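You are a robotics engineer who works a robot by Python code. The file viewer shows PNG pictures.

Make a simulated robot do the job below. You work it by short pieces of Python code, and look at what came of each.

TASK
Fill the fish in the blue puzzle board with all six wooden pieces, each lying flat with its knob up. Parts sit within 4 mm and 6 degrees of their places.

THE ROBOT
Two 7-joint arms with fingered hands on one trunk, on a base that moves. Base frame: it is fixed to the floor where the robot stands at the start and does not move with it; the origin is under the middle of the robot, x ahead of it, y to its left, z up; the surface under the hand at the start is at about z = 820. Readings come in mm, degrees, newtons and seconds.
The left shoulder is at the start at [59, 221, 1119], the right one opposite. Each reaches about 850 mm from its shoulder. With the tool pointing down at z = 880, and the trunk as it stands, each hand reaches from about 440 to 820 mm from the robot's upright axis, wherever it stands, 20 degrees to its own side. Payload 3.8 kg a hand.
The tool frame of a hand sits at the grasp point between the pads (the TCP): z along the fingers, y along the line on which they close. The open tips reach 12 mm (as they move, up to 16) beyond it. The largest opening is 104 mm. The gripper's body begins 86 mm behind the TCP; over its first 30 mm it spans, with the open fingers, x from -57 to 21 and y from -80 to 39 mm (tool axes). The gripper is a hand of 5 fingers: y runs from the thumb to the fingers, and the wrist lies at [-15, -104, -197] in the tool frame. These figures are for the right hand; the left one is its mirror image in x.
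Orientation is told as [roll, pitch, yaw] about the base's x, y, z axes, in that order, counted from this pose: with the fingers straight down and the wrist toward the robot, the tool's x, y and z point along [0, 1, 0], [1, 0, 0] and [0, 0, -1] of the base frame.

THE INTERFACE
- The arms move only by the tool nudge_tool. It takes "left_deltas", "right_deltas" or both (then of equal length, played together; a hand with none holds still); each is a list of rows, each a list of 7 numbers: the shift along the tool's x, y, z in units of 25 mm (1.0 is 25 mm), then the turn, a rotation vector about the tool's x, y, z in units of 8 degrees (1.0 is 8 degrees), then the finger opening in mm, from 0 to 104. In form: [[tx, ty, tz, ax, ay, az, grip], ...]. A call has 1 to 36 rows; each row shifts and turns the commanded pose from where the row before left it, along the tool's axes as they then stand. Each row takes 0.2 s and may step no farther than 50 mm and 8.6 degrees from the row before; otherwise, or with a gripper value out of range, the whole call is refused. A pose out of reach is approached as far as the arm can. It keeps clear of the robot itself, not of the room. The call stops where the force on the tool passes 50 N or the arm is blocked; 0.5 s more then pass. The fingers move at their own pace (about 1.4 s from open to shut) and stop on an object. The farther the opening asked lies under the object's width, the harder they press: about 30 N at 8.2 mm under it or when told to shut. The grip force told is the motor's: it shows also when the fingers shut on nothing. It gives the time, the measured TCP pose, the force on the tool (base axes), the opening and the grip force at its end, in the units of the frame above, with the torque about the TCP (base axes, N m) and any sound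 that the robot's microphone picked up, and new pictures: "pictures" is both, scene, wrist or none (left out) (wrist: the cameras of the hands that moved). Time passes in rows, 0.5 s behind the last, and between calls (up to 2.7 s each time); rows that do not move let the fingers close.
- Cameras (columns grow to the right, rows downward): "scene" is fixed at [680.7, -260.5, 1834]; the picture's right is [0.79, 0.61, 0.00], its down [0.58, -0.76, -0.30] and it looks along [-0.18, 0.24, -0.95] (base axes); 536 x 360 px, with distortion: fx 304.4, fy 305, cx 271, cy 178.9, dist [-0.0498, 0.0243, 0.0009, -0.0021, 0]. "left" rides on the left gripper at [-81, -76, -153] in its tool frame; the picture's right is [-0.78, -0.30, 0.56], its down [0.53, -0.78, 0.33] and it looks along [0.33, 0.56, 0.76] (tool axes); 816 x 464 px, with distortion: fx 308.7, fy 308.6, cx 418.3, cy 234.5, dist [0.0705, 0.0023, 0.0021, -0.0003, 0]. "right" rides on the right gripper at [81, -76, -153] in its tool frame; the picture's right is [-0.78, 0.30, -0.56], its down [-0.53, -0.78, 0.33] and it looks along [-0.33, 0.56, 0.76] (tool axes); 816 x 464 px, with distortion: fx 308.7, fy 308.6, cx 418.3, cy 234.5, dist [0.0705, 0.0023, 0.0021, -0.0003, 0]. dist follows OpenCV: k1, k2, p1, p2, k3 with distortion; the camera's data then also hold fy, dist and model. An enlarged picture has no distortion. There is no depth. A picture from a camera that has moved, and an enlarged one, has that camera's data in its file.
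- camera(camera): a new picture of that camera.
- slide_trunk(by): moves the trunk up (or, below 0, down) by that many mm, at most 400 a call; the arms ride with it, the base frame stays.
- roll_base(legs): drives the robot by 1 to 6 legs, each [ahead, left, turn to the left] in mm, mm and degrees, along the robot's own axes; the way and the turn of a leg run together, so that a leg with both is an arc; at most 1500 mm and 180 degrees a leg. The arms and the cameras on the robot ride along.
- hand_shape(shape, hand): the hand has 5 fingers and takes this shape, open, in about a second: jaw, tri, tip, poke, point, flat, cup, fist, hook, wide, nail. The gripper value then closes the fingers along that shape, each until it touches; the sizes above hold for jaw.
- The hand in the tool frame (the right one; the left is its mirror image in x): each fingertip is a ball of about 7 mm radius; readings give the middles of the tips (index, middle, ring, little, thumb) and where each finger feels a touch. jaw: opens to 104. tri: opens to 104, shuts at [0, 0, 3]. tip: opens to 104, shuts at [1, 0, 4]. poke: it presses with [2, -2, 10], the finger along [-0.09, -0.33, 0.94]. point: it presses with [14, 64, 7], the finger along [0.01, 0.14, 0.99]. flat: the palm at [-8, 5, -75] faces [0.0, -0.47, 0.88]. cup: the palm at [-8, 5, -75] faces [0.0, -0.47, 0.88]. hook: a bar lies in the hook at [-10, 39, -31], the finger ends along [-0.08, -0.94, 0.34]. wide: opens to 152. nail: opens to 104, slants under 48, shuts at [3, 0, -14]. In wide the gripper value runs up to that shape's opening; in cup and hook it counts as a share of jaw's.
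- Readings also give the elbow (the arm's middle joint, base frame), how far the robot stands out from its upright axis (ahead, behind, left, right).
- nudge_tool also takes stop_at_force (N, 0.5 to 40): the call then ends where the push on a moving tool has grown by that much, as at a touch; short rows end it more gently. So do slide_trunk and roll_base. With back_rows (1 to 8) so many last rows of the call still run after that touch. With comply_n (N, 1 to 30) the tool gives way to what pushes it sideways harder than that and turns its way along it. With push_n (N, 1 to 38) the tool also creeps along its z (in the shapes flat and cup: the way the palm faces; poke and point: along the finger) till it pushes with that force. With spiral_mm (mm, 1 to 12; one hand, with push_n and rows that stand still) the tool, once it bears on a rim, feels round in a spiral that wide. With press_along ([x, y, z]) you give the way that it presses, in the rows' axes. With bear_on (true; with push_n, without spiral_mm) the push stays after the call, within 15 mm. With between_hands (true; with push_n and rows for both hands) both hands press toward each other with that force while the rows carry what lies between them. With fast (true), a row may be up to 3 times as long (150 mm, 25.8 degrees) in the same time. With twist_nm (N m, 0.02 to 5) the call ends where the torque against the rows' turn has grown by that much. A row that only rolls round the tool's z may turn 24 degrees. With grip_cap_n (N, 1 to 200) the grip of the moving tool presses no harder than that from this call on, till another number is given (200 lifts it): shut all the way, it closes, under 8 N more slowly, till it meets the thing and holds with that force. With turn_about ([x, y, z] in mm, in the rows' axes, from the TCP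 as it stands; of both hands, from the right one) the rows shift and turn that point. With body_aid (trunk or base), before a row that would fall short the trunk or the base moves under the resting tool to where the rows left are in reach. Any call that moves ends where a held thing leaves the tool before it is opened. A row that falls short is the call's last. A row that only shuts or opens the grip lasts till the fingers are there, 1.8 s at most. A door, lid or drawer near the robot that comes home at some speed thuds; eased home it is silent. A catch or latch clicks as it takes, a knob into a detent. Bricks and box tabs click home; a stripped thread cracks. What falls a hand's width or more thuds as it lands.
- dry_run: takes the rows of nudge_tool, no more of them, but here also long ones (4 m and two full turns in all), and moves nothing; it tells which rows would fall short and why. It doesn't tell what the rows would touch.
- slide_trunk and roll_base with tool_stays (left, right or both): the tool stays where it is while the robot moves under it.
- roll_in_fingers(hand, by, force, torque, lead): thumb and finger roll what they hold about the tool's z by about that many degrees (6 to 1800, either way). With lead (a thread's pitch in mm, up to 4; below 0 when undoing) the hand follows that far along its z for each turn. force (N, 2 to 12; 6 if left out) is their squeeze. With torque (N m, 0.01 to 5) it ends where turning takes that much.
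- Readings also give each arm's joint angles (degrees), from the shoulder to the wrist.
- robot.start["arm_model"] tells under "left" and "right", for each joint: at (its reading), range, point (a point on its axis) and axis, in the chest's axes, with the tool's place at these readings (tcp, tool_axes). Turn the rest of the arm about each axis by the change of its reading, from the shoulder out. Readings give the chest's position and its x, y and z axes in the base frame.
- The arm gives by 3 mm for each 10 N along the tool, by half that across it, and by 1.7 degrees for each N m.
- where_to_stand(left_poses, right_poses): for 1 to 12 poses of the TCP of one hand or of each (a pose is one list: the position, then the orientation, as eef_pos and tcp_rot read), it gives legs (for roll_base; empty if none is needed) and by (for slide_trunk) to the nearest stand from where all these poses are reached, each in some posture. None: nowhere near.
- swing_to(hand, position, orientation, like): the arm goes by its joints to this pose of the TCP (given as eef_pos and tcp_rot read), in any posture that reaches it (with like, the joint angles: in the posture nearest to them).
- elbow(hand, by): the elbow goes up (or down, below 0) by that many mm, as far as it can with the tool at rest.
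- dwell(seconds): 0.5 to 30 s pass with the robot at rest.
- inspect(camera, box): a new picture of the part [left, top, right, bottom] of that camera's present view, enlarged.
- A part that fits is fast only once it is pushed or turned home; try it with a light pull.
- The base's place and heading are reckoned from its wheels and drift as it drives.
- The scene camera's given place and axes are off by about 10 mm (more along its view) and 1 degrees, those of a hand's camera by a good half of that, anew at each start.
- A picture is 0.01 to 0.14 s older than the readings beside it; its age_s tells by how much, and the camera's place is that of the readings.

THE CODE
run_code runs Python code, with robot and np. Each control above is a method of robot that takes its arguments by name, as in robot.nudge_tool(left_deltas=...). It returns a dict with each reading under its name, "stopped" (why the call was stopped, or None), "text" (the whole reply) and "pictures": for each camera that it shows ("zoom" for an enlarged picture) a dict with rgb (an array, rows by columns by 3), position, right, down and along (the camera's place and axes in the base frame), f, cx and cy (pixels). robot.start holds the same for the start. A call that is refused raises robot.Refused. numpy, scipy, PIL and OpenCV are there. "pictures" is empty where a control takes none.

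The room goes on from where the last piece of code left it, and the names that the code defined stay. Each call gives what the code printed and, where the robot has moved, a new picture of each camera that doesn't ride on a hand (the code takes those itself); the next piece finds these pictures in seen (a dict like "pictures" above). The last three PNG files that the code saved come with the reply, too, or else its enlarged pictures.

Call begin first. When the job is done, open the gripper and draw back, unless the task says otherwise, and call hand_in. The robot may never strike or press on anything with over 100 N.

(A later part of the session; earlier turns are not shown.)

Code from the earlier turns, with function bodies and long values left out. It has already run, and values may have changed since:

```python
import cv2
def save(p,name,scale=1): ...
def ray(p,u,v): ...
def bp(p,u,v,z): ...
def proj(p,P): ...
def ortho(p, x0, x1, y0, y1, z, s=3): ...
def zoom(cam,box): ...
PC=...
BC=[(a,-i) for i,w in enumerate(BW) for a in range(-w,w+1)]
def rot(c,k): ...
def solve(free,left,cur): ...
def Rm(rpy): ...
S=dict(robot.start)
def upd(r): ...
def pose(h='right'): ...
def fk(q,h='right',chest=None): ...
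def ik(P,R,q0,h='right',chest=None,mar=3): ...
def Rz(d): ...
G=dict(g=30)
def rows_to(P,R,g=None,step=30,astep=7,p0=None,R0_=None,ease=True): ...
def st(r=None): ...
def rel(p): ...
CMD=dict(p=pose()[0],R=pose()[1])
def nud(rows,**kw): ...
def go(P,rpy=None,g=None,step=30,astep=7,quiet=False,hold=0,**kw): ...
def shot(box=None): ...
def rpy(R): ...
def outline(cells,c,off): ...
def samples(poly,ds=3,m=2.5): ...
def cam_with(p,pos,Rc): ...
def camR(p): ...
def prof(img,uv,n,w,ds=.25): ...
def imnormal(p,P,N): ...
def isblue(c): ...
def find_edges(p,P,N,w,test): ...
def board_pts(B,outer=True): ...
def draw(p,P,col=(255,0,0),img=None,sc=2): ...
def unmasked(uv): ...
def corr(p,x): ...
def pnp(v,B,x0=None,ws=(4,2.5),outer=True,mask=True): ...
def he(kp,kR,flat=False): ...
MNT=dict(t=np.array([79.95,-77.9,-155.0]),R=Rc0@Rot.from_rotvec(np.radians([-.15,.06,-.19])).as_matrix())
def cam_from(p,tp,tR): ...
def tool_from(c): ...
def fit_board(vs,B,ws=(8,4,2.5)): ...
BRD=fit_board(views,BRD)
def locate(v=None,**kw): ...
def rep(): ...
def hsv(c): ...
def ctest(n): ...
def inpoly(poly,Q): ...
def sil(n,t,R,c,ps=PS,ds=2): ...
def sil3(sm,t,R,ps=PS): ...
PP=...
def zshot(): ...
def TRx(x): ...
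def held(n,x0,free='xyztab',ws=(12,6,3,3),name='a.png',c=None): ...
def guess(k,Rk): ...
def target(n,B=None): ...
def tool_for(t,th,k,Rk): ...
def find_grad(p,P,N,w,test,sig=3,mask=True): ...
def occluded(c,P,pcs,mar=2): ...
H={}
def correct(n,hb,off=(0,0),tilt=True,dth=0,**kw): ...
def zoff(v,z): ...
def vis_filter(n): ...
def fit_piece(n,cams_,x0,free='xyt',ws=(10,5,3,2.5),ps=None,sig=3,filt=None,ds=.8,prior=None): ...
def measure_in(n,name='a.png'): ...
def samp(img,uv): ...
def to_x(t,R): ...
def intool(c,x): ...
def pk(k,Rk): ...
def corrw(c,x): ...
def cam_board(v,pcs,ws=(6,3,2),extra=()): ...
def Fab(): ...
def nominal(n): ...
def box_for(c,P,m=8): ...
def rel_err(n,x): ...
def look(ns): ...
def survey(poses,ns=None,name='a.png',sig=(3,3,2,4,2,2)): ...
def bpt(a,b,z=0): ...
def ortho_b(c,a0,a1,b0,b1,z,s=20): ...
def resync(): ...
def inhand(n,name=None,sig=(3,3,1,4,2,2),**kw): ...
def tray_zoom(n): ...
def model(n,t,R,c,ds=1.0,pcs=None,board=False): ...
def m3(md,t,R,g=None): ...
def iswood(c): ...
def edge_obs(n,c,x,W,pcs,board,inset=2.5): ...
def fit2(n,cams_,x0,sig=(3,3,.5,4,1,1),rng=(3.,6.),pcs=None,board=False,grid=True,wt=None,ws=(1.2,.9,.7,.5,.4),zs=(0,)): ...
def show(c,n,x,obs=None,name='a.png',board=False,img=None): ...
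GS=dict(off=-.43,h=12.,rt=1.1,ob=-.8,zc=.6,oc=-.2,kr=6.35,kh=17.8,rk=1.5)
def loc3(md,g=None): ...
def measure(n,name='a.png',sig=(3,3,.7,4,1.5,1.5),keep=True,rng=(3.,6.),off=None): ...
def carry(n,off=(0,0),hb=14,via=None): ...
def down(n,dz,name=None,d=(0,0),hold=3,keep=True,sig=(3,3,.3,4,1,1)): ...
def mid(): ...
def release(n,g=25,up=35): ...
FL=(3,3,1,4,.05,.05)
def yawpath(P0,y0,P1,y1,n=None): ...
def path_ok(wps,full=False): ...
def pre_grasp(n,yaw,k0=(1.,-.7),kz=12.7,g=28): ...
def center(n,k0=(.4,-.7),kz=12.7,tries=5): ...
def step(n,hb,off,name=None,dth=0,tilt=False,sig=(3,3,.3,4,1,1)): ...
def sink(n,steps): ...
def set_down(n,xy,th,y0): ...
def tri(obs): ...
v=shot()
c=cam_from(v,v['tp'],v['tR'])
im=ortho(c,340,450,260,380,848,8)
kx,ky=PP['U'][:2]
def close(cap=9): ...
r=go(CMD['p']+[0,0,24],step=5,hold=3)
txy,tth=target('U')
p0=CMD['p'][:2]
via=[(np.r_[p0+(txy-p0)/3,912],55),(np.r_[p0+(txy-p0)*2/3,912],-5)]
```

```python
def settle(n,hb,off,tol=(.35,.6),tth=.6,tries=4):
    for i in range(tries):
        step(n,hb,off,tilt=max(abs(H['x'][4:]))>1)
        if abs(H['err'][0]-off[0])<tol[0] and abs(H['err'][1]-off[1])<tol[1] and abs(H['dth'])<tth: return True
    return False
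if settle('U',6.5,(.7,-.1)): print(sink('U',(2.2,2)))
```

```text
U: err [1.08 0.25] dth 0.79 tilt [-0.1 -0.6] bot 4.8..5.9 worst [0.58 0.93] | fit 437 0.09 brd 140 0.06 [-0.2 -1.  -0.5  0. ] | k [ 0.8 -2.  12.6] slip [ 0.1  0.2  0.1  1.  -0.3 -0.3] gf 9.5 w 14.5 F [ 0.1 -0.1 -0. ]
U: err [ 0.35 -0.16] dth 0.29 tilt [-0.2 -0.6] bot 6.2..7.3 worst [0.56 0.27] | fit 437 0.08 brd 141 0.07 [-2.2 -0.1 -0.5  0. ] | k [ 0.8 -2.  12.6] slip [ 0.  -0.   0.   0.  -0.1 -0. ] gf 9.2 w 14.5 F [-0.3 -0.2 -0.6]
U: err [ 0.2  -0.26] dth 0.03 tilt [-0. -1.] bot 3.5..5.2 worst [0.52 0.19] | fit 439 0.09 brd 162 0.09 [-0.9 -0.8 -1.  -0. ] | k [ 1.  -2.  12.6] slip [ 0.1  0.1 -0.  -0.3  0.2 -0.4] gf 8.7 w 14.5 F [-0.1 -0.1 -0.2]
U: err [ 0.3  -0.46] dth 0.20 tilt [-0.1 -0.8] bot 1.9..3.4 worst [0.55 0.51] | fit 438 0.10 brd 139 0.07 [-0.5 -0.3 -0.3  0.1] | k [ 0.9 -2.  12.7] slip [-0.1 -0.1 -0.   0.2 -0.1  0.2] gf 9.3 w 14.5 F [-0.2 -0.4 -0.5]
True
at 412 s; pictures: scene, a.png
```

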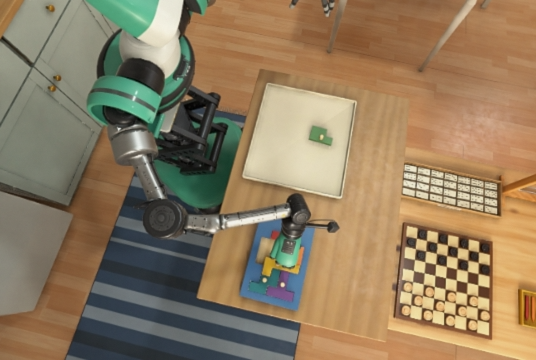

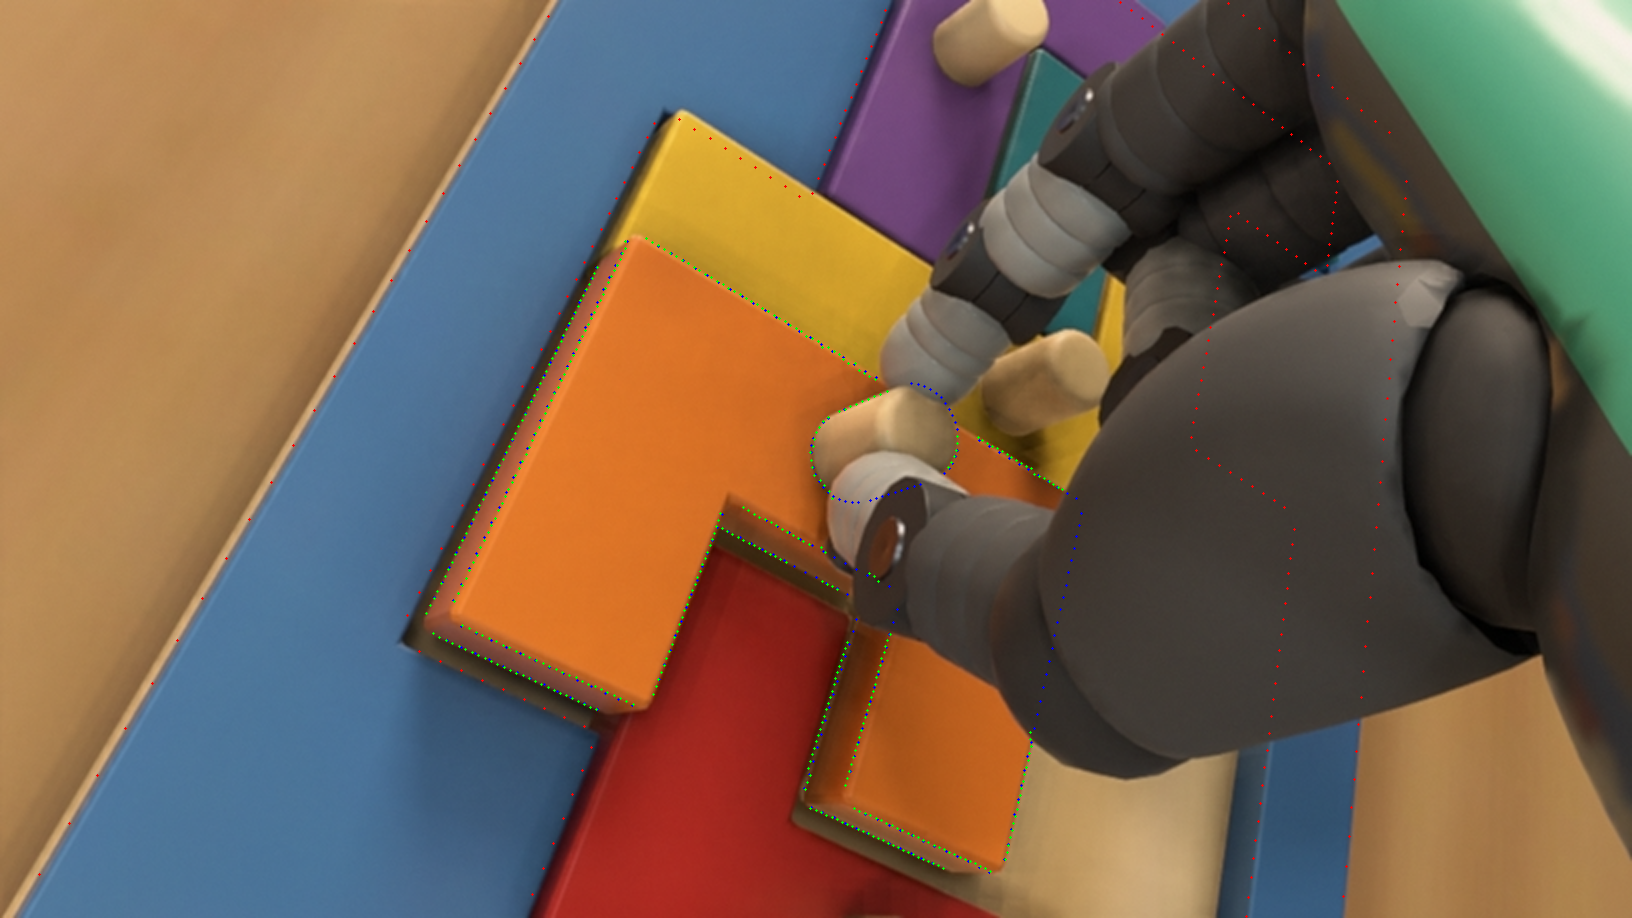

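```python
down('U',.7,None,d=(-.8,0))
print(sink('U',(2,2,2,1.5,1,1)))
```

```text
U: err [0.1  0.32] dth -0.37 tilt [ 0.3 -1.9] bot 0.6..3.7 worst [0.72 0.69] | fit 414 0.10 brd 161 0.11 [-0.6 -0.7 -1.5  0. ] | k [ 1.3 -2.  12.7] slip [ 0.4  0.2  0.  -0.5  0.5 -1.1] gf 9.4 w 14.5 F [0.2 0.2 0.1]
U: err [0.01 0.02] dth -0.19 tilt [-0.1 -1.2] bot -1.1..1.0 worst [0.74 0.26] | fit 389 0.11 brd 136 0.08 [-1.9 -1.5 -0.3  0.1] | k [ 1.1 -2.  12.6] slip [-0.2 -0.1  0.1  0.2 -0.5  0.7] gf 9.1 w 14.5 F [ 0.3 -0.  -0.3]
U: err [ 0.48 -0.74] dth 0.22 tilt [-0.2 -0.6] bot -2.5..-1.4 worst [0.38 0.8 ] | fit 341 0.10 brd 141 0.07 [-2.2 -0.9 -0.3 -0. ] | k [ 0.9 -2.  12.6] slip [-0.2 -0.   0.   0.4 -0.1  0.6] gf 8.6 w 14.5 F [ 0.4  0.5 -0.2]
U: err [ 0.46 -0.23] dth 0.10 tilt [-0.6 -0.5] bot -5.0..-3.9 worst [0.31 0.21] | fit 286 0.07 brd 141 0.06 [-2.  -0.5 -0.7  0.1] | k [ 0.7 -1.9 12.8] slip [-0.1 -0.2 -0.2 -0.1 -0.4  0.1] gf 9.2 w 14.5 F [-0.1  0.2 -0.5]
U: err [-0.45 -0.29] dth -0.21 tilt [-0.4 -0. ] bot -6.4..-5.8 worst [1.21 0.35] | fit 286 0.07 brd 148 0.08 [-1.5 -0.3  0.4  0.1] | k [ 0.6 -2.  12.9] slip [-0.2  0.  -0.1 -0.3  0.2  0.5] gf 8.9 w 14.5 F [ 0.1  0.4 -0.1]
U: err [-0.35 -0.34] dth -0.03 tilt [-0.2  0.1] bot -6.4..-6.0 worst [1.05 0.26] | fit 284 0.07 brd 146 0.08 [-1.5 -0.4  0.5  0.1] | k [ 0.5 -1.9 12.9] slip [-0.1 -0.1 -0.   0.2  0.1  0.1] gf 8.6 w 14.5 F [-0.1 -0.5  0.4]
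U: err [-0.28 -0.32] dth -0.03 tilt [-0.2  0.1] bot -6.4..-6.1 worst [0.99 0.24] | fit 283 0.08 brd 144 0.06 [-1.6 -0.5  0.4 -0. ] | k [ 0.3 -1.6 13. ] slip [-0.  -0.3 -0.1 -0.   0.1  0. ] gf 8.6 w 11.5 F [-0.2  0.3  3. ]
False
at 418 s; pictures: scene, a.png
```

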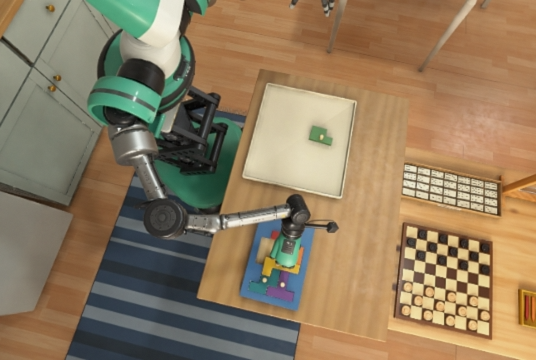

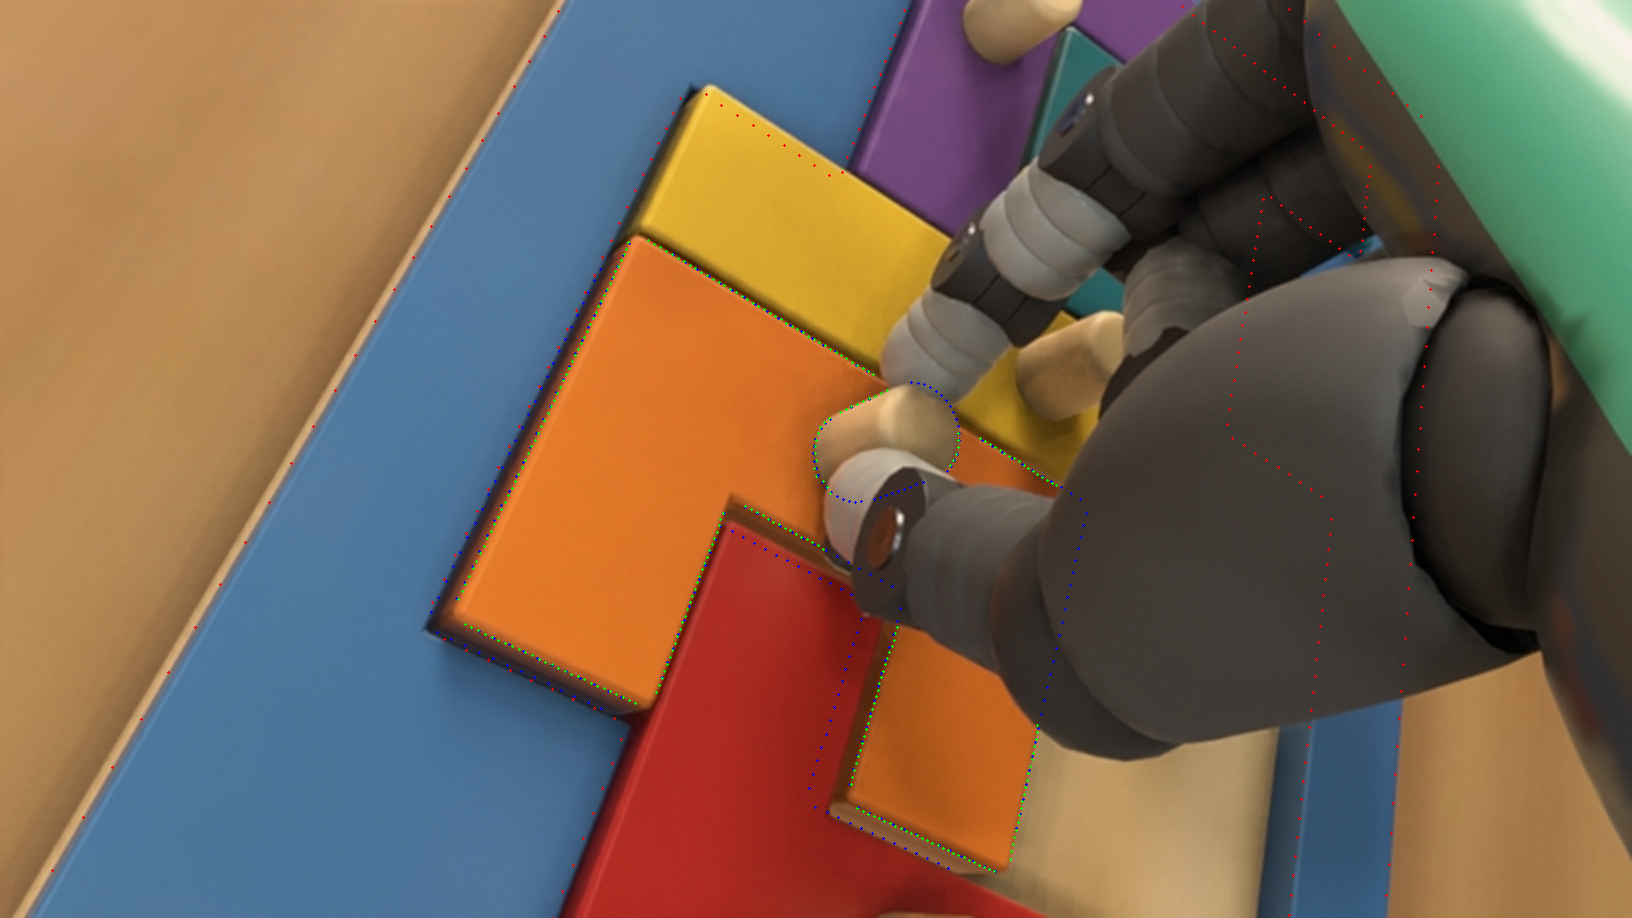

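```python
down('U',-.9,None,d=(1.1,0))
if H['err'][0]<.3 and H['F'][0]>-.8: down('U',0,None,d=(.7,0))
release('U',g=22)
go(CMD['p']+[0,0,15],quiet=True)
_=survey([(bpt(50,-110,70),0),(bpt(50,-160,65),30),(bpt(30,-110,70),45)],ns=['F','L','U'],sig=FL)
```

```text
U: err [ 0.11 -0.52] dth -0.19 tilt [ 0.1 -0. ] bot -6.0..-5.8 worst [0.63 0.55] | fit 284 0.11 brd 144 0.08 [-1.4 -2.2 -1.5 -0. ] | k [ 0.4 -2.  13.1] slip [-0.1  0.3 -0.2 -0.2  0.2 -0.1] gf 9.3 w 11.3 F [-0.5  0.6  1.5]
U: err [ 0.46 -0.8 ] dth -0.27 tilt [-0.1  0.1] bot -6.4..-6.2 worst [0.3 0.9] | fit 281 0.10 brd 133 0.07 [-0.5 -1.5 -0.7  0. ] | k [ 0.1 -1.7 13.2] slip [-0.2 -0.3 -0.  -0.  -0.1  0.1] gf 8.9 w 11.3 F [-0.8 -0.4  2.7]
t 422.6 pos [702.6, -181.1, 859.5] rot [0.4, -1.9, -67.6] F [0.4, -0.2, 0.4] w 24.2 gf 0.0 stop None
[0.8, 17.6, 3.9] [-0.3, -18.9, 3.3] [[0.5, 6.2, 3.6], None, None, None, [0.1, -6.0, 3.5]]
 view [ 0.   0.  -1.   0.1 -0.  -0. ] 80 0.09
 view [ 0.9  0.2  0.9 -0.   0.  -0.1] 95 0.07
 view [ 0.1  1.1  0.3 -0.  -0.1 -0. ] 156 0.07
F: err [0.48 0.7 ] dth -0.04 top over board 4.55 tilt [ 0.1 -0.1] fit 860 0.11
L: err [-0.42 -1.16] dth 0.35 top over board 4.86 tilt [-0. -0.] fit 976 0.12
U: err [ 0.31 -1.26] dth -0.25 top over board 5.00 tilt [ 0. -0.] fit 1096 0.14
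at 433 s; pictures: scene, a.png
```

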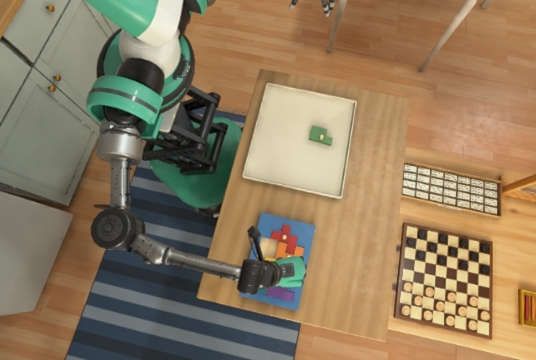

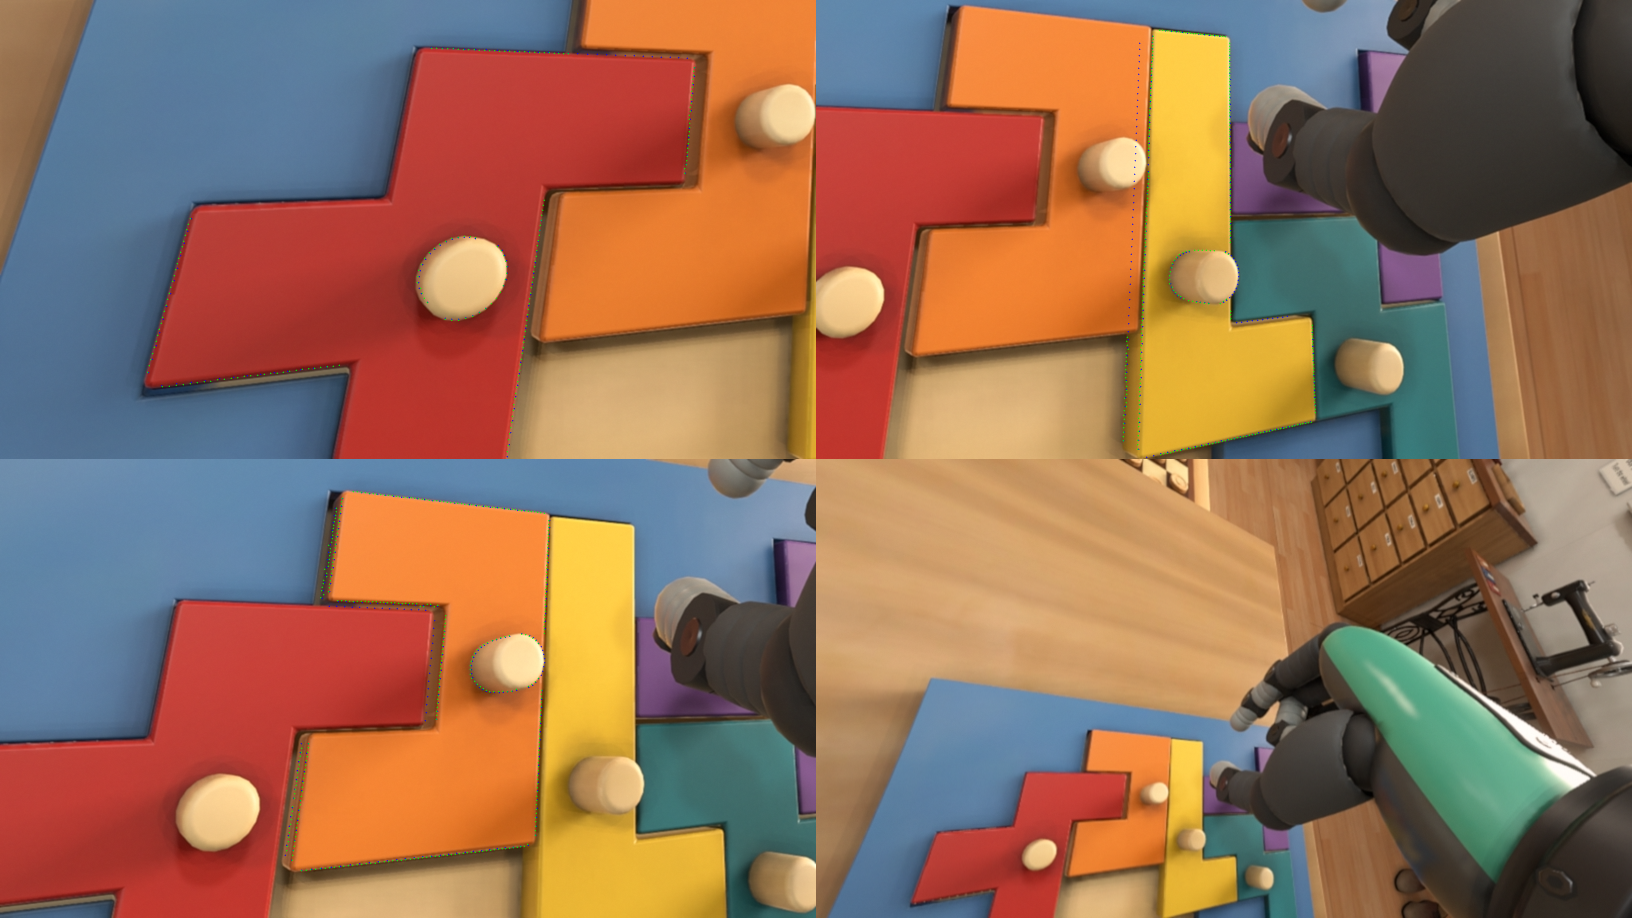

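```python
P0=np.array([*PP['P'][:2],915.]); txy,tth=target('P'); P1=np.r_[txy,915]; yp=132
wps=yawpath(CMD['p'],45,P0,yp)+[(P0-[0,0,60],yp),(P0,yp)]+yawpath(P0,yp,P1,yp-87)+[(P1-[0,0,55],yp-87)]
ok=path_ok(wps); print(ok)
if ok.startswith('every'):
    PP['P']=[548.5,224.2,20.5]
    go([*CMD['p'][:2],920],quiet=True); go(P0,yp); pre_grasp('P',yp,k0=(.4,-.7))
```

```text
every row is in reach
t 437.2 pos [550.7, 225.9, 914.2] rot [0.3, -0.1, 131.9] F [-0.1, 0.8, -0.5] w 24.2 gf 0.0 stop None
P [549.3 223.2 843.6  20.6  -0.   -0. ] k [ 2.19  1.08 39.44] tilt [0.29 0.01] yaw -111.11 277 0.04
P [549.6 223.5 842.2  20.6   0.   -0. ] k [ 0.29 -1.71 21.82] tilt [0.31 0.  ] yaw -111.11 234 0.04
P [548.4 223.5 842.5  20.6  -0.   -0. ] k [ 0.62 -0.14 12.91] tilt [0.3  0.01] yaw -111.07 231 0.02
t 441.9 pos [548.8, 224.1, 855.4] rot [0.3, 0.0, 131.7] F [-0.4, -1.1, -0.3] w 29.2 gf 0.0 stop None
[-0.8, 21.1, 4.4] [0.1, -21.6, 3.1]
at 442 s; pictures: scene, a.png
```

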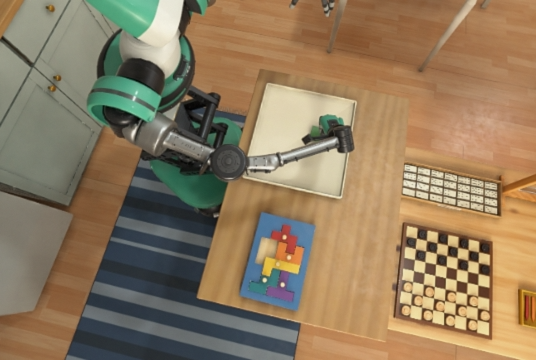

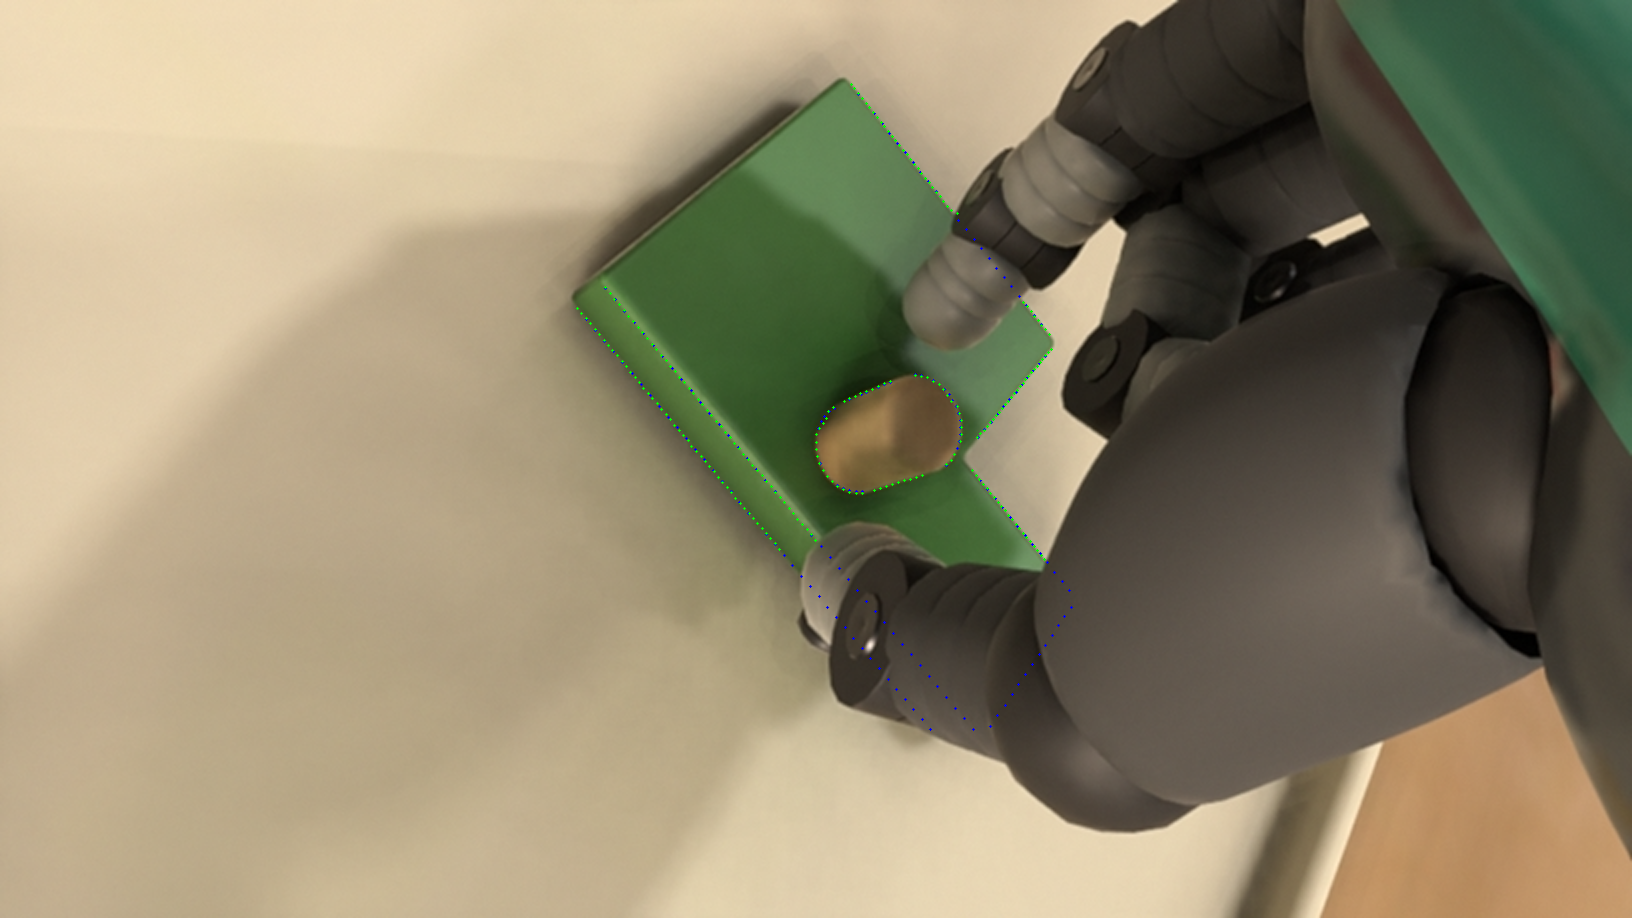

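```python
import inspect as _i
def model(n,t,R,c,ds=1.0,pcs=None,board=False):
    poly=outline(PC[n],28,GS['off']); Q,N,I=samples(poly,ds,2.2); o=R.T@(c['position']-t)
    ang=((o[:2]-Q)*N).sum(1)/abs(o[2]); Q=Q-N*GS['off']; far=ang<0; wide=~far; near=ang>.13
    parts=[(Q[far],N[far],0,0*ang[far]),(Q[wide],N[wide],1,0*ang[wide]),(Q[near],N[near],2,0*ang[near])]
    a0=np.arctan2(o[1],o[0]); u=lambda a:np.c_[np.cos(a),np.sin(a)]
    a=a0+np.linspace(-1.4,1.4,18); parts.append((0*u(a),u(a),3,0*a))
    a=a0+np.pi+np.linspace(-1.4,1.4,18); parts.append((0*u(a),u(a),4,0*a))
    sl=np.linalg.norm(o[:2])/abs(o[2]); m=int(14*sl)
    if m>=2:
        da=np.arccos(min(1,GS['kr']/np.linalg.norm(o[:2])))
        for sg in (1,-1): a=np.full(m,a0+sg*da); parts.append((0*u(a),u(a),5,np.linspace(2,14,m)))
    Q=np.vstack([p[0] for p in parts]); N=np.vstack([p[1] for p in parts]); ty=np.concatenate([np.full(len(p[0]),p[2]) for p in parts]); zz0=np.concatenate([p[3] for p in parts])
    ph=np.arctan(abs(((o[:2]-Q)*N).sum(1))/abs(o[2])); rf=(1-np.cos(ph)-np.sin(ph))/np.cos(ph)
    md=(Q,N,ty,zz0,rf); L=loc3(md); z=L[:,2]; ok=np.ones(len(Q),bool); pe=ty<3
    Qo=L[:,:2]+N*.8; X=o[:2]+(Qo-o[:2])*((0-o[2])/(z-o[2]))[:,None]; ok&=(ty==0)|~pe|(inpoly(poly,X)<0)
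    for zz in np.linspace(0,18,6):
        X=o[:2]+(L[:,:2]-o[:2])*((zz-o[2])/(z-o[2]))[:,None]; ok&=~pe|(np.linalg.norm(X,axis=1)>8.5)
    P=L@R.T+t
    if pcs: ok&=~occluded(c,P,pcs,mar=.6)
    if board:
        cav=outline(BC,28,BRD['m']); Rb=Rz(BRD['th']); b0=np.array([BRD['x'],BRD['y'],BRD['z']])
        ob=Rb.T@(c['position']-b0); Qb=(P-b0)@Rb; s=(0-ob[2])/(Qb[:,2]-ob[2]); X=ob[:2]+(Qb[:,:2]-ob[:2])*s[:,None]
        ok&=(ty!=2)|(Qb[:,2]>4.)|(inpoly(cav,X)>1.5)
    return tuple(a[ok] for a in md)
inhand('P',sig=(3,3,1,4,.1,.1))
close(); r=go(CMD['p']+[0,0,24],step=5,hold=3); inhand('P','b.png')
if S['right_grip_width']>9 and not r['stopped'] and carry('P',(-1.8,-.2),hb=24):
    measure('P',None,sig=(3,3,.6,4,2,2)); correct('P',11,off=H['off']); measure('P',sig=(3,3,.6,4,2,2))
```

```text
k [ 0.74 -0.22 12.72] tilt [0.3  0.02] yaw -111.11 286 0.04 gf 0.0 w 29.2 tips [-0.8, 21.1, 4.4] [0.1, -21.6, 3.1] [[0.5, 6.2, 3.6], None, None, None, [0.1, -6.0, 3.5]]
t 447.8 pos [549.8, 222.5, 878.0] rot [0.3, 0.0, 131.7] F [-1.0, -0.2, -1.0] w 12.6 gf 9.2 stop None
k [ 0.8  -0.57 13.42] tilt [0.55 0.62] yaw -113.23 299 0.06 gf 9.2 w 12.6 tips [1.3, 12.5, 3.1] [1.1, -11.4, 2.5] [[0.3, 7.6, 2.7], None, None, None, [1.2, -5.8, 3.1]]
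[ 622.7 -214.5  891.6] [ 0.6 -0.6 46.6]
every row is in reach
t 456.6 pos [626.0, -216.2, 891.1] rot [0.7, -0.7, 46.5] F [-0.5, -0.7, -1.3] w 12.8 gf 8.7 stop None
P: err [ 0.25 -1.75] dth 0.79 tilt [-0.1  0.3] bot 23.0..23.4 worst [2.63 1.74] | fit 267 0.06 brd 178 0.10 [-1.   1.3 -0.5  0. ] | k [ 0.5 -0.6 13.1] slip [ 0.2 -0.3  0.3  0.9 -0.3  0.3] gf 8.7 w 12.8 F [ 0.2 -0.1 -0.2]
P: err [-3.11  0.85] dth 0.22 tilt [-0.3  1.1] bot 10.9..12.1 worst [1.48 1.21] | fit 270 0.07 brd 147 0.06 [-2.   0.6 -0.  -0. ] | k [ 1.  -0.8 12.3] slip [-0.5  0.2  0.8 -0.1 -0.2  0.8] gf 9.3 w 13.2 F [ 0.1  0.  -0.3]
at 458 s; pictures: scene, b.png, a.png
```

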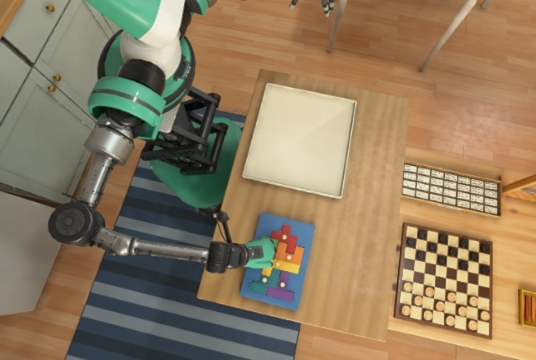

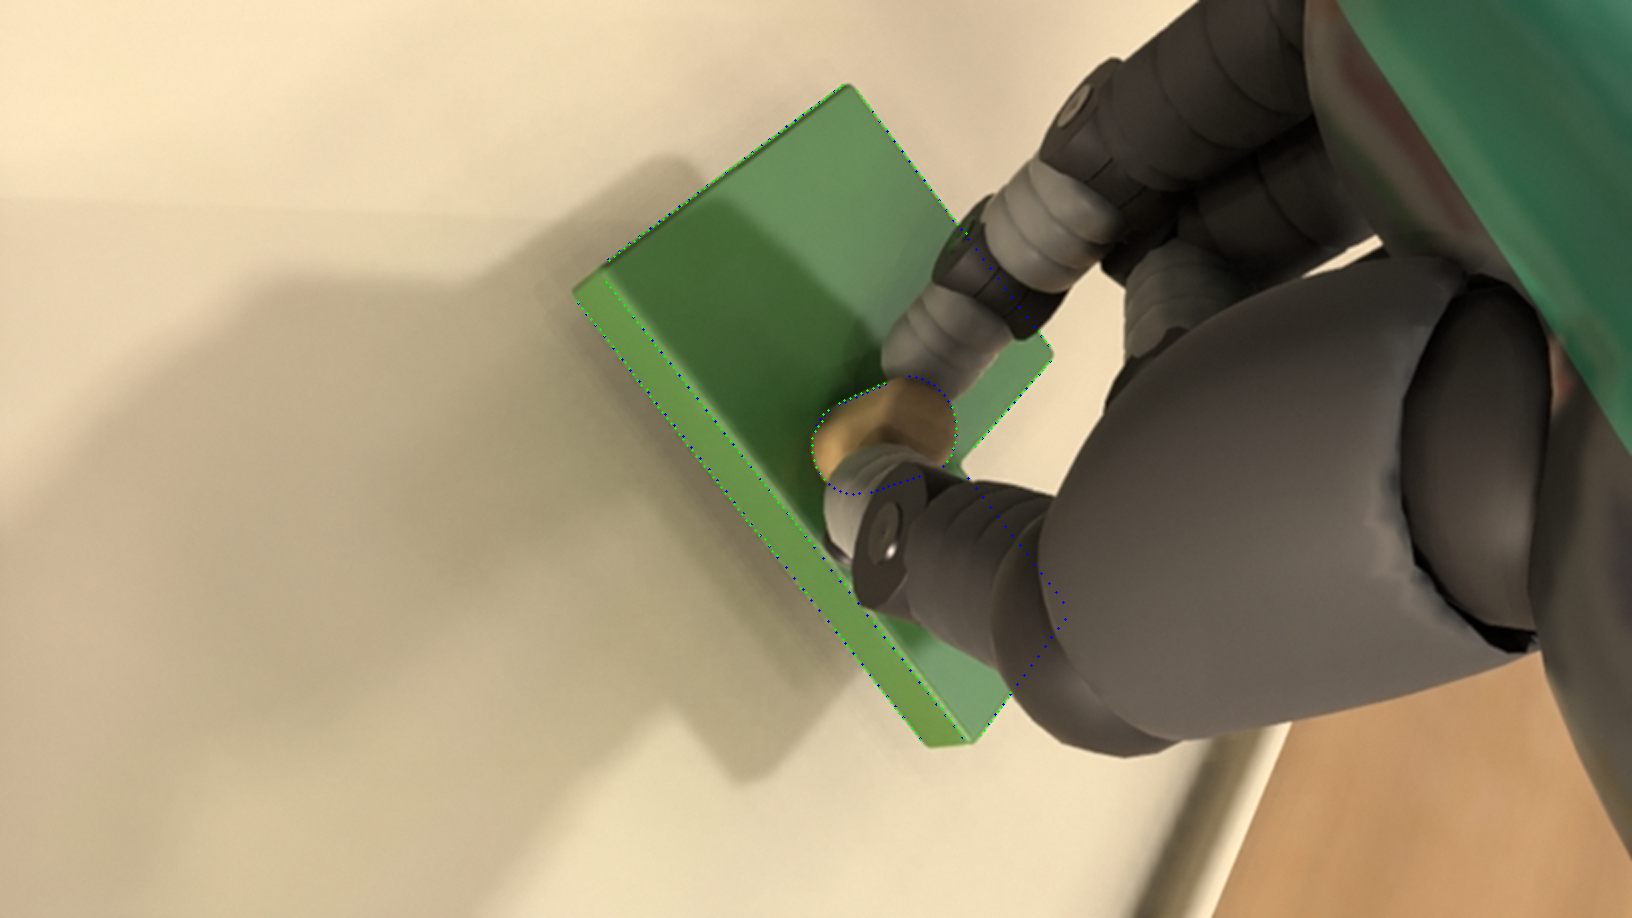

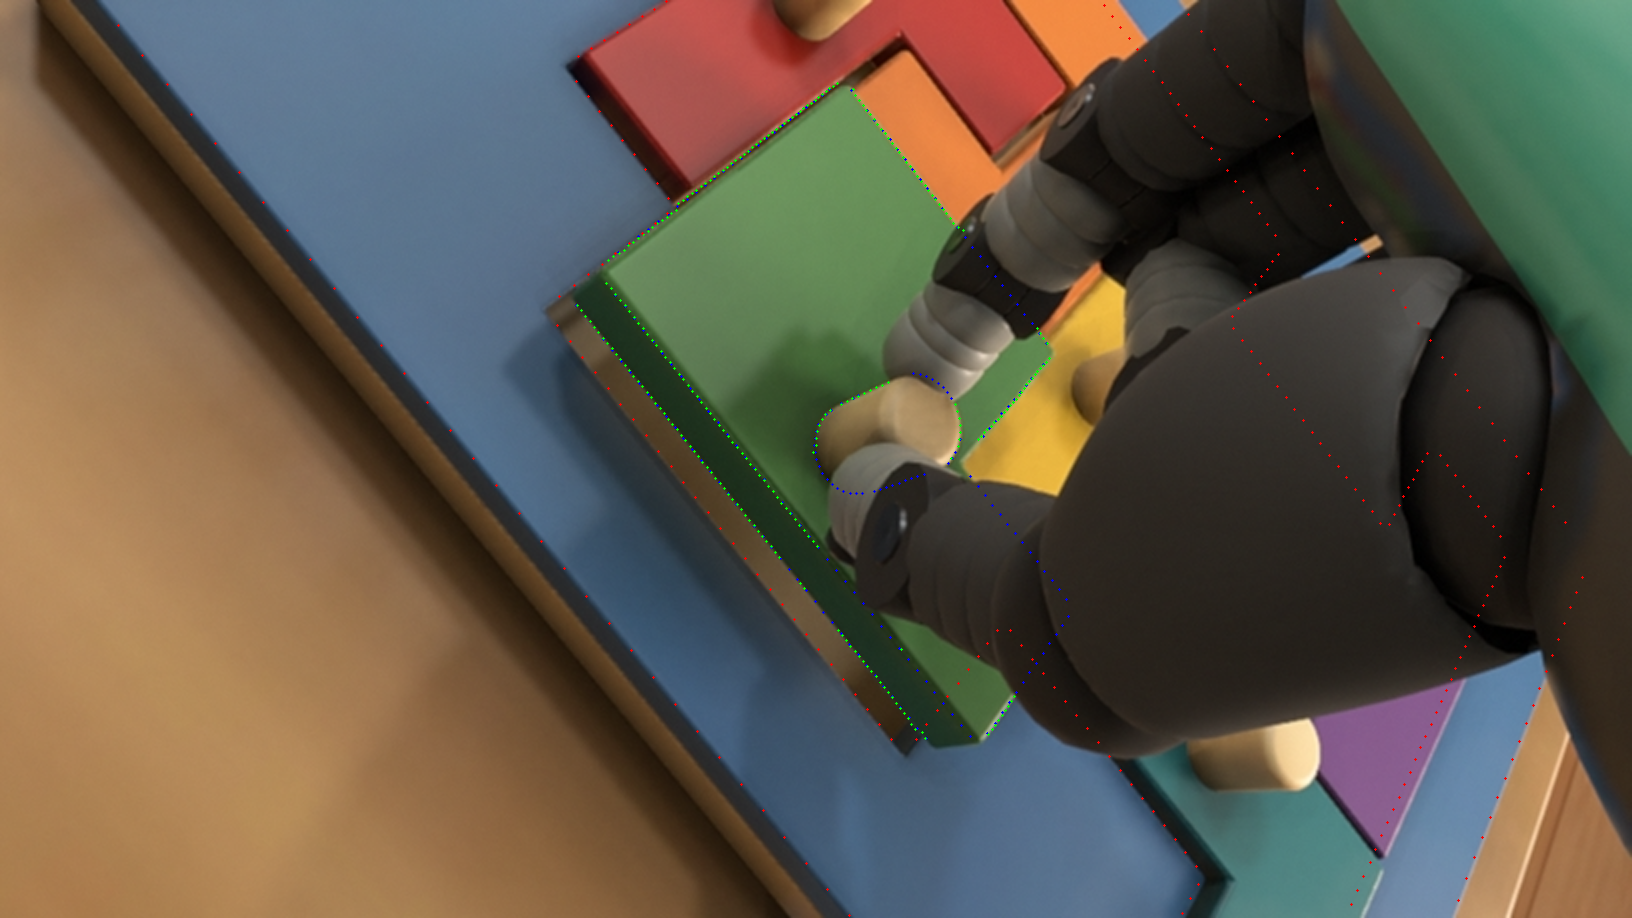

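```python
rayk=H['k']-MNT['t']; H['k']=H['k']+rayk*(12.9-H['k'][2])/rayk[2]
def step(n,hb,off,name=None,dth=0,tilt=False,sig=(3,3,.08,4,1,1)):
    H['off']=off
    r=correct(n,hb,off=off,tilt=tilt,dth=dth,step=1.5,hold=3)
    if r['stopped']: raise RuntimeError(r['stopped'])
    measure(n,name,rng=(1.5,3.),sig=sig)
def down(n,dz,name=None,d=(0,0),hold=3,keep=True,sig=(3,3,.1,4,1,1)):
    r=go(CMD['p']+Rz(BRD['th'])@np.r_[d,-dz],step=1.5,hold=hold,quiet=True)
    if r['stopped']: raise RuntimeError(r['stopped'])
    measure(n,name,rng=(1.5,3.),sig=sig,keep=keep); return r
measure('P',None,sig=(3,3,.08,4,1,1))
if settle('P',6.5,(-2,-.2),tol=(.9,.6),tth=.8) and sink('P',(2.2,2)):
    step('P',2,(.3,-.1)); print(settle('P',1.8,(-.35,-.1),tol=(.35,.35),tth=.5)); measure('P',sig=(3,3,.08,4,1,1))
```

```text
P: err [-2.79  0.75] dth 0.16 tilt [-0.1  1. ] bot 10.4..11.6 worst [1.11 1.07] | fit 270 0.05 brd 149 0.07 [-2.   0.6 -0.   0. ] | k [ 0.8 -0.6 12.9] slip [-0.1  0.   0.  -0.1  0.2 -0.1] gf 9.3 w 13.2 F [ 0.1  0.  -0.3]
P: err [-0.97 -0.09] dth -0.57 tilt [-0.5  0.2] bot 6.1..6.9 worst [1.44 0.31] | fit 273 0.04 brd 145 0.07 [-1.  -0.4 -0.1  0.1] | k [ 0.7 -0.6 12.9] slip [ 0.1 -0.1  0.  -0.2 -0.6  0.1] gf 9.0 w 13.2 F [ 0.3 -0.4 -0.6]
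P: err [-1.65 -0.36] dth -0.13 tilt [-0.5  0.1] bot 6.4..7.4 worst [0.44 0.26] | fit 270 0.04 brd 147 0.07 [-0.2 -0.5  0.4 -0. ] | k [ 0.7 -0.6 12.9] slip [-0.   0.   0.  -0.  -0.1 -0. ] gf 8.7 w 13.2 F [-0.1  0.3 -0.3]
P: err [-2.46 -0.65] dth -0.39 tilt [-0.5  0.1] bot 3.2..4.2 worst [0.74 0.74] | fit 228 0.05 brd 148 0.06 [-1.4  0.8 -0.7  0. ] | k [ 0.7 -0.6 12.9] slip [-0.   0.   0.  -0.3  0.  -0. ] gf 8.9 w 13.1 F [ 0.3  0.2 -0.2]
P: err [-1.83 -0.57] dth -2.04 tilt [-0.9  0.3] bot 1.2..2.9 worst [1.65 1.88] | fit 246 0.15 brd 150 0.07 [-0.9  0.1  0.9  0. ] | k [ 0.8 -0.2 12.9] slip [ 0.2  0.4 -0.  -1.6 -0.4  0.3] gf 8.8 w 13.1 F [ 0.1  0.1 -0.3]
P: err [-0.12 -0.21] dth -0.46 tilt [-0.5  0. ] bot 1.7..2.6 worst [0.76 0.45] | fit 294 0.04 brd 147 0.07 [-0.  -0.1  0.5 -0.1] | k [ 1.2 -0.8 12.9] slip [-0.7 -0.2  0.  -0.7  0.7  0. ] gf 8.8 w 13.1 F [ 0.1 -0.2 -0.2]
P: err [-0.84  0.39] dth 0.18 tilt [-0.4 -0.3] bot 0.9..1.6 worst [0.62 0.62] | fit 226 0.12 brd 145 0.08 [ 0.1 -0.2 -0.9 -0.1] | k [ 1.2 -0.7 12.8] slip [ 0.1  0.1  0.   0.6  0.2 -0.3] gf 8.7 w 13.8 F [ 0.2 -0.3 -0.6]
P: err [-0.78 -1.42] dth 1.02 tilt [-1.8  0.7] bot -0.1..3.3 worst [1.2  1.57] | fit 251 0.04 brd 153 0.06 [-0.2  0.1  0.4 -0.1] | k [ 0.8 -1.1 12.8] slip [ 0.1 -0.6  0.   0.8 -1.5  0.9] gf 9.3 w 14.4 F [ 0.1 -0.2 -0.1]
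P: err [-0.46  0.14] dth 0.48 tilt [-0.4 -0.1] bot 1.7..2.3 worst [0.46 0.59] | fit 282 0.04 brd 153 0.09 [ 0.2  0.9 -0.3 -0. ] | k [ 0.7 -1.1 12.8] slip [ 0.  -0.   0.   0.1 -0.3 -0.1] gf 9.4 w 14.4 F [-0.1  0.1  0.1]
True
P: err [-0.45  0.19] dth 0.45 tilt [-0.4 -0.1] bot 1.6..2.3 worst [0.43 0.62] | fit 286 0.04 brd 148 0.07 [ 0.2  1.  -0.4 -0. ] | k [ 0.7 -1.1 12.8] slip [-0.  0.  0. -0. -0. -0.] gf 9.4 w 14.4 F [-0.1  0.1  0.1]
at 467 s; pictures: scene, a.png
```

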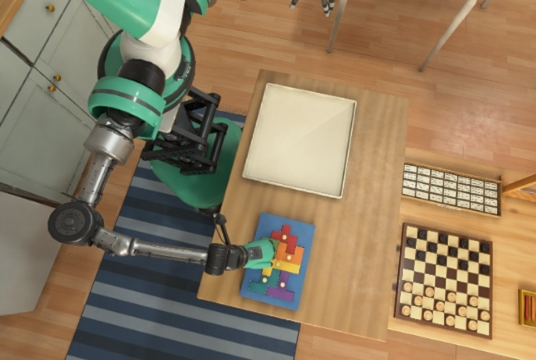

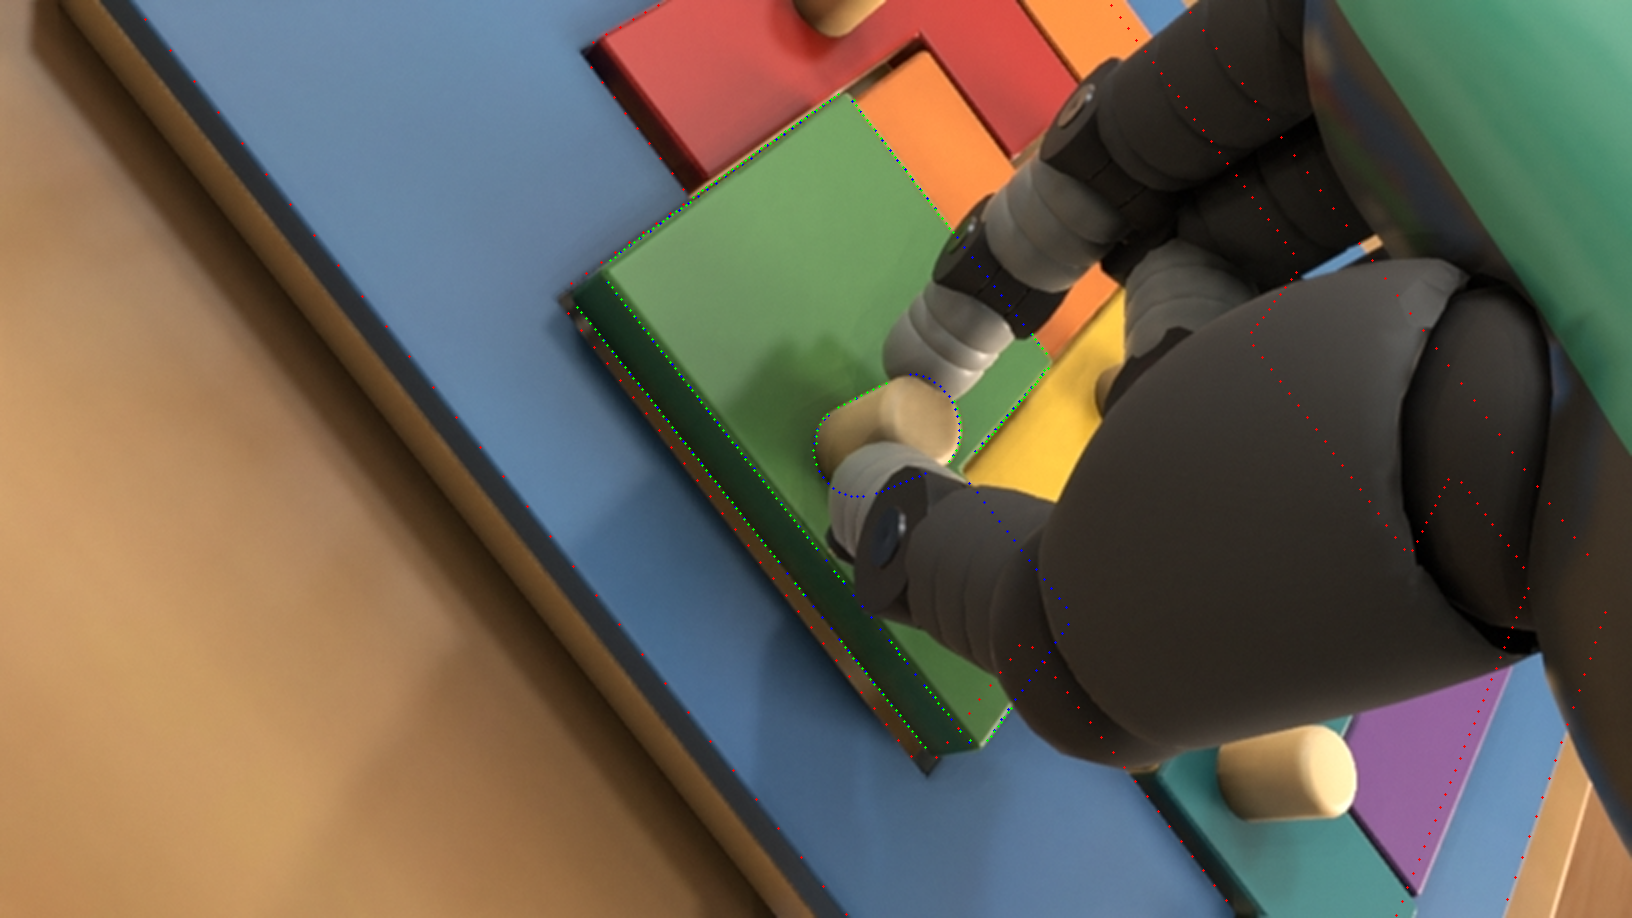

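```python
print(sink('P',(1.8,1.5,2,2,1.2,1)))
```

```text
P: err [0.07 0.21] dth 0.33 tilt [-0.5  0.3] bot -0.9..0.1 worst [0.66 0.55] | fit 244 0.20 brd 150 0.07 [-0.2  0.6 -0.3 -0. ] | k [ 0.7 -0.9 12.7] slip [ 0.2  0.1  0.1 -0.1 -0.1  0.4] gf 8.8 w 14.4 F [ 0.2 -0.  -0.3]
P: err [0.61 0.33] dth 0.65 tilt [-0.6  1.1] bot -2.7..-1.3 worst [1.44 0.9 ] | fit 222 0.12 brd 155 0.08 [ 0.3  1.1  0.2 -0. ] | k [ 0.6 -0.4 12.7] slip [ 0.4  0.3  0.   0.3 -0.1  0.7] gf 9.3 w 14.4 F [-0.3  0.  -0.6]
P: err [-0.12 -0.33] dth 0.23 tilt [-0.6  0.4] bot -4.1..-2.9 worst [0.39 0.28] | fit 218 0.09 brd 143 0.06 [ 0.4  0.2 -0.8 -0.1] | k [ 0.4 -0.4 12.7] slip [ 0.2 -0.2 -0.  -0.4  0.  -0.6] gf 9.0 w 14.4 F [ 0.3 -0.2 -0.3]
P: err [ 0.31 -0.49] dth 0.33 tilt [-0.8  0.5] bot -6.6..-5.0 worst [0.9  0.47] | fit 218 0.09 brd 166 0.08 [-0.7  0.4 -0.4 -0. ] | k [ 0.3 -0.4 12.7] slip [ 0.  -0.  -0.   0.1 -0.2  0.1] gf 8.9 w 14.4 F [-0.1 -0.1 -0.5]
P: err [0.5  0.42] dth 0.40 tilt [-0.4  0.4] bot -6.9..-6.1 worst [1.15 0.81] | fit 216 0.13 brd 159 0.09 [-0.4 -0.3 -0.4 -0. ] | k [ 0.3 -0.3 12.7] slip [ 0.1  0.  -0.   0.1  0.5 -0.1] gf 8.4 w 14.5 F [-0.2 -0.1  0.7]
P: err [0.67 0.56] dth 0.52 tilt [-0.3  0.3] bot -6.9..-6.3 worst [1.4  1.04] | fit 215 0.15 brd 155 0.07 [-0.6 -0.1 -0.9  0. ] | k [ 0.4 -0.5 12.7] slip [-0.2 -0.1  0.   0.2  0.1  0. ] gf 9.4 w 11.3 F [-0.1 -0.4  2.5]
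False
at 473 s; pictures: scene, a.png
```

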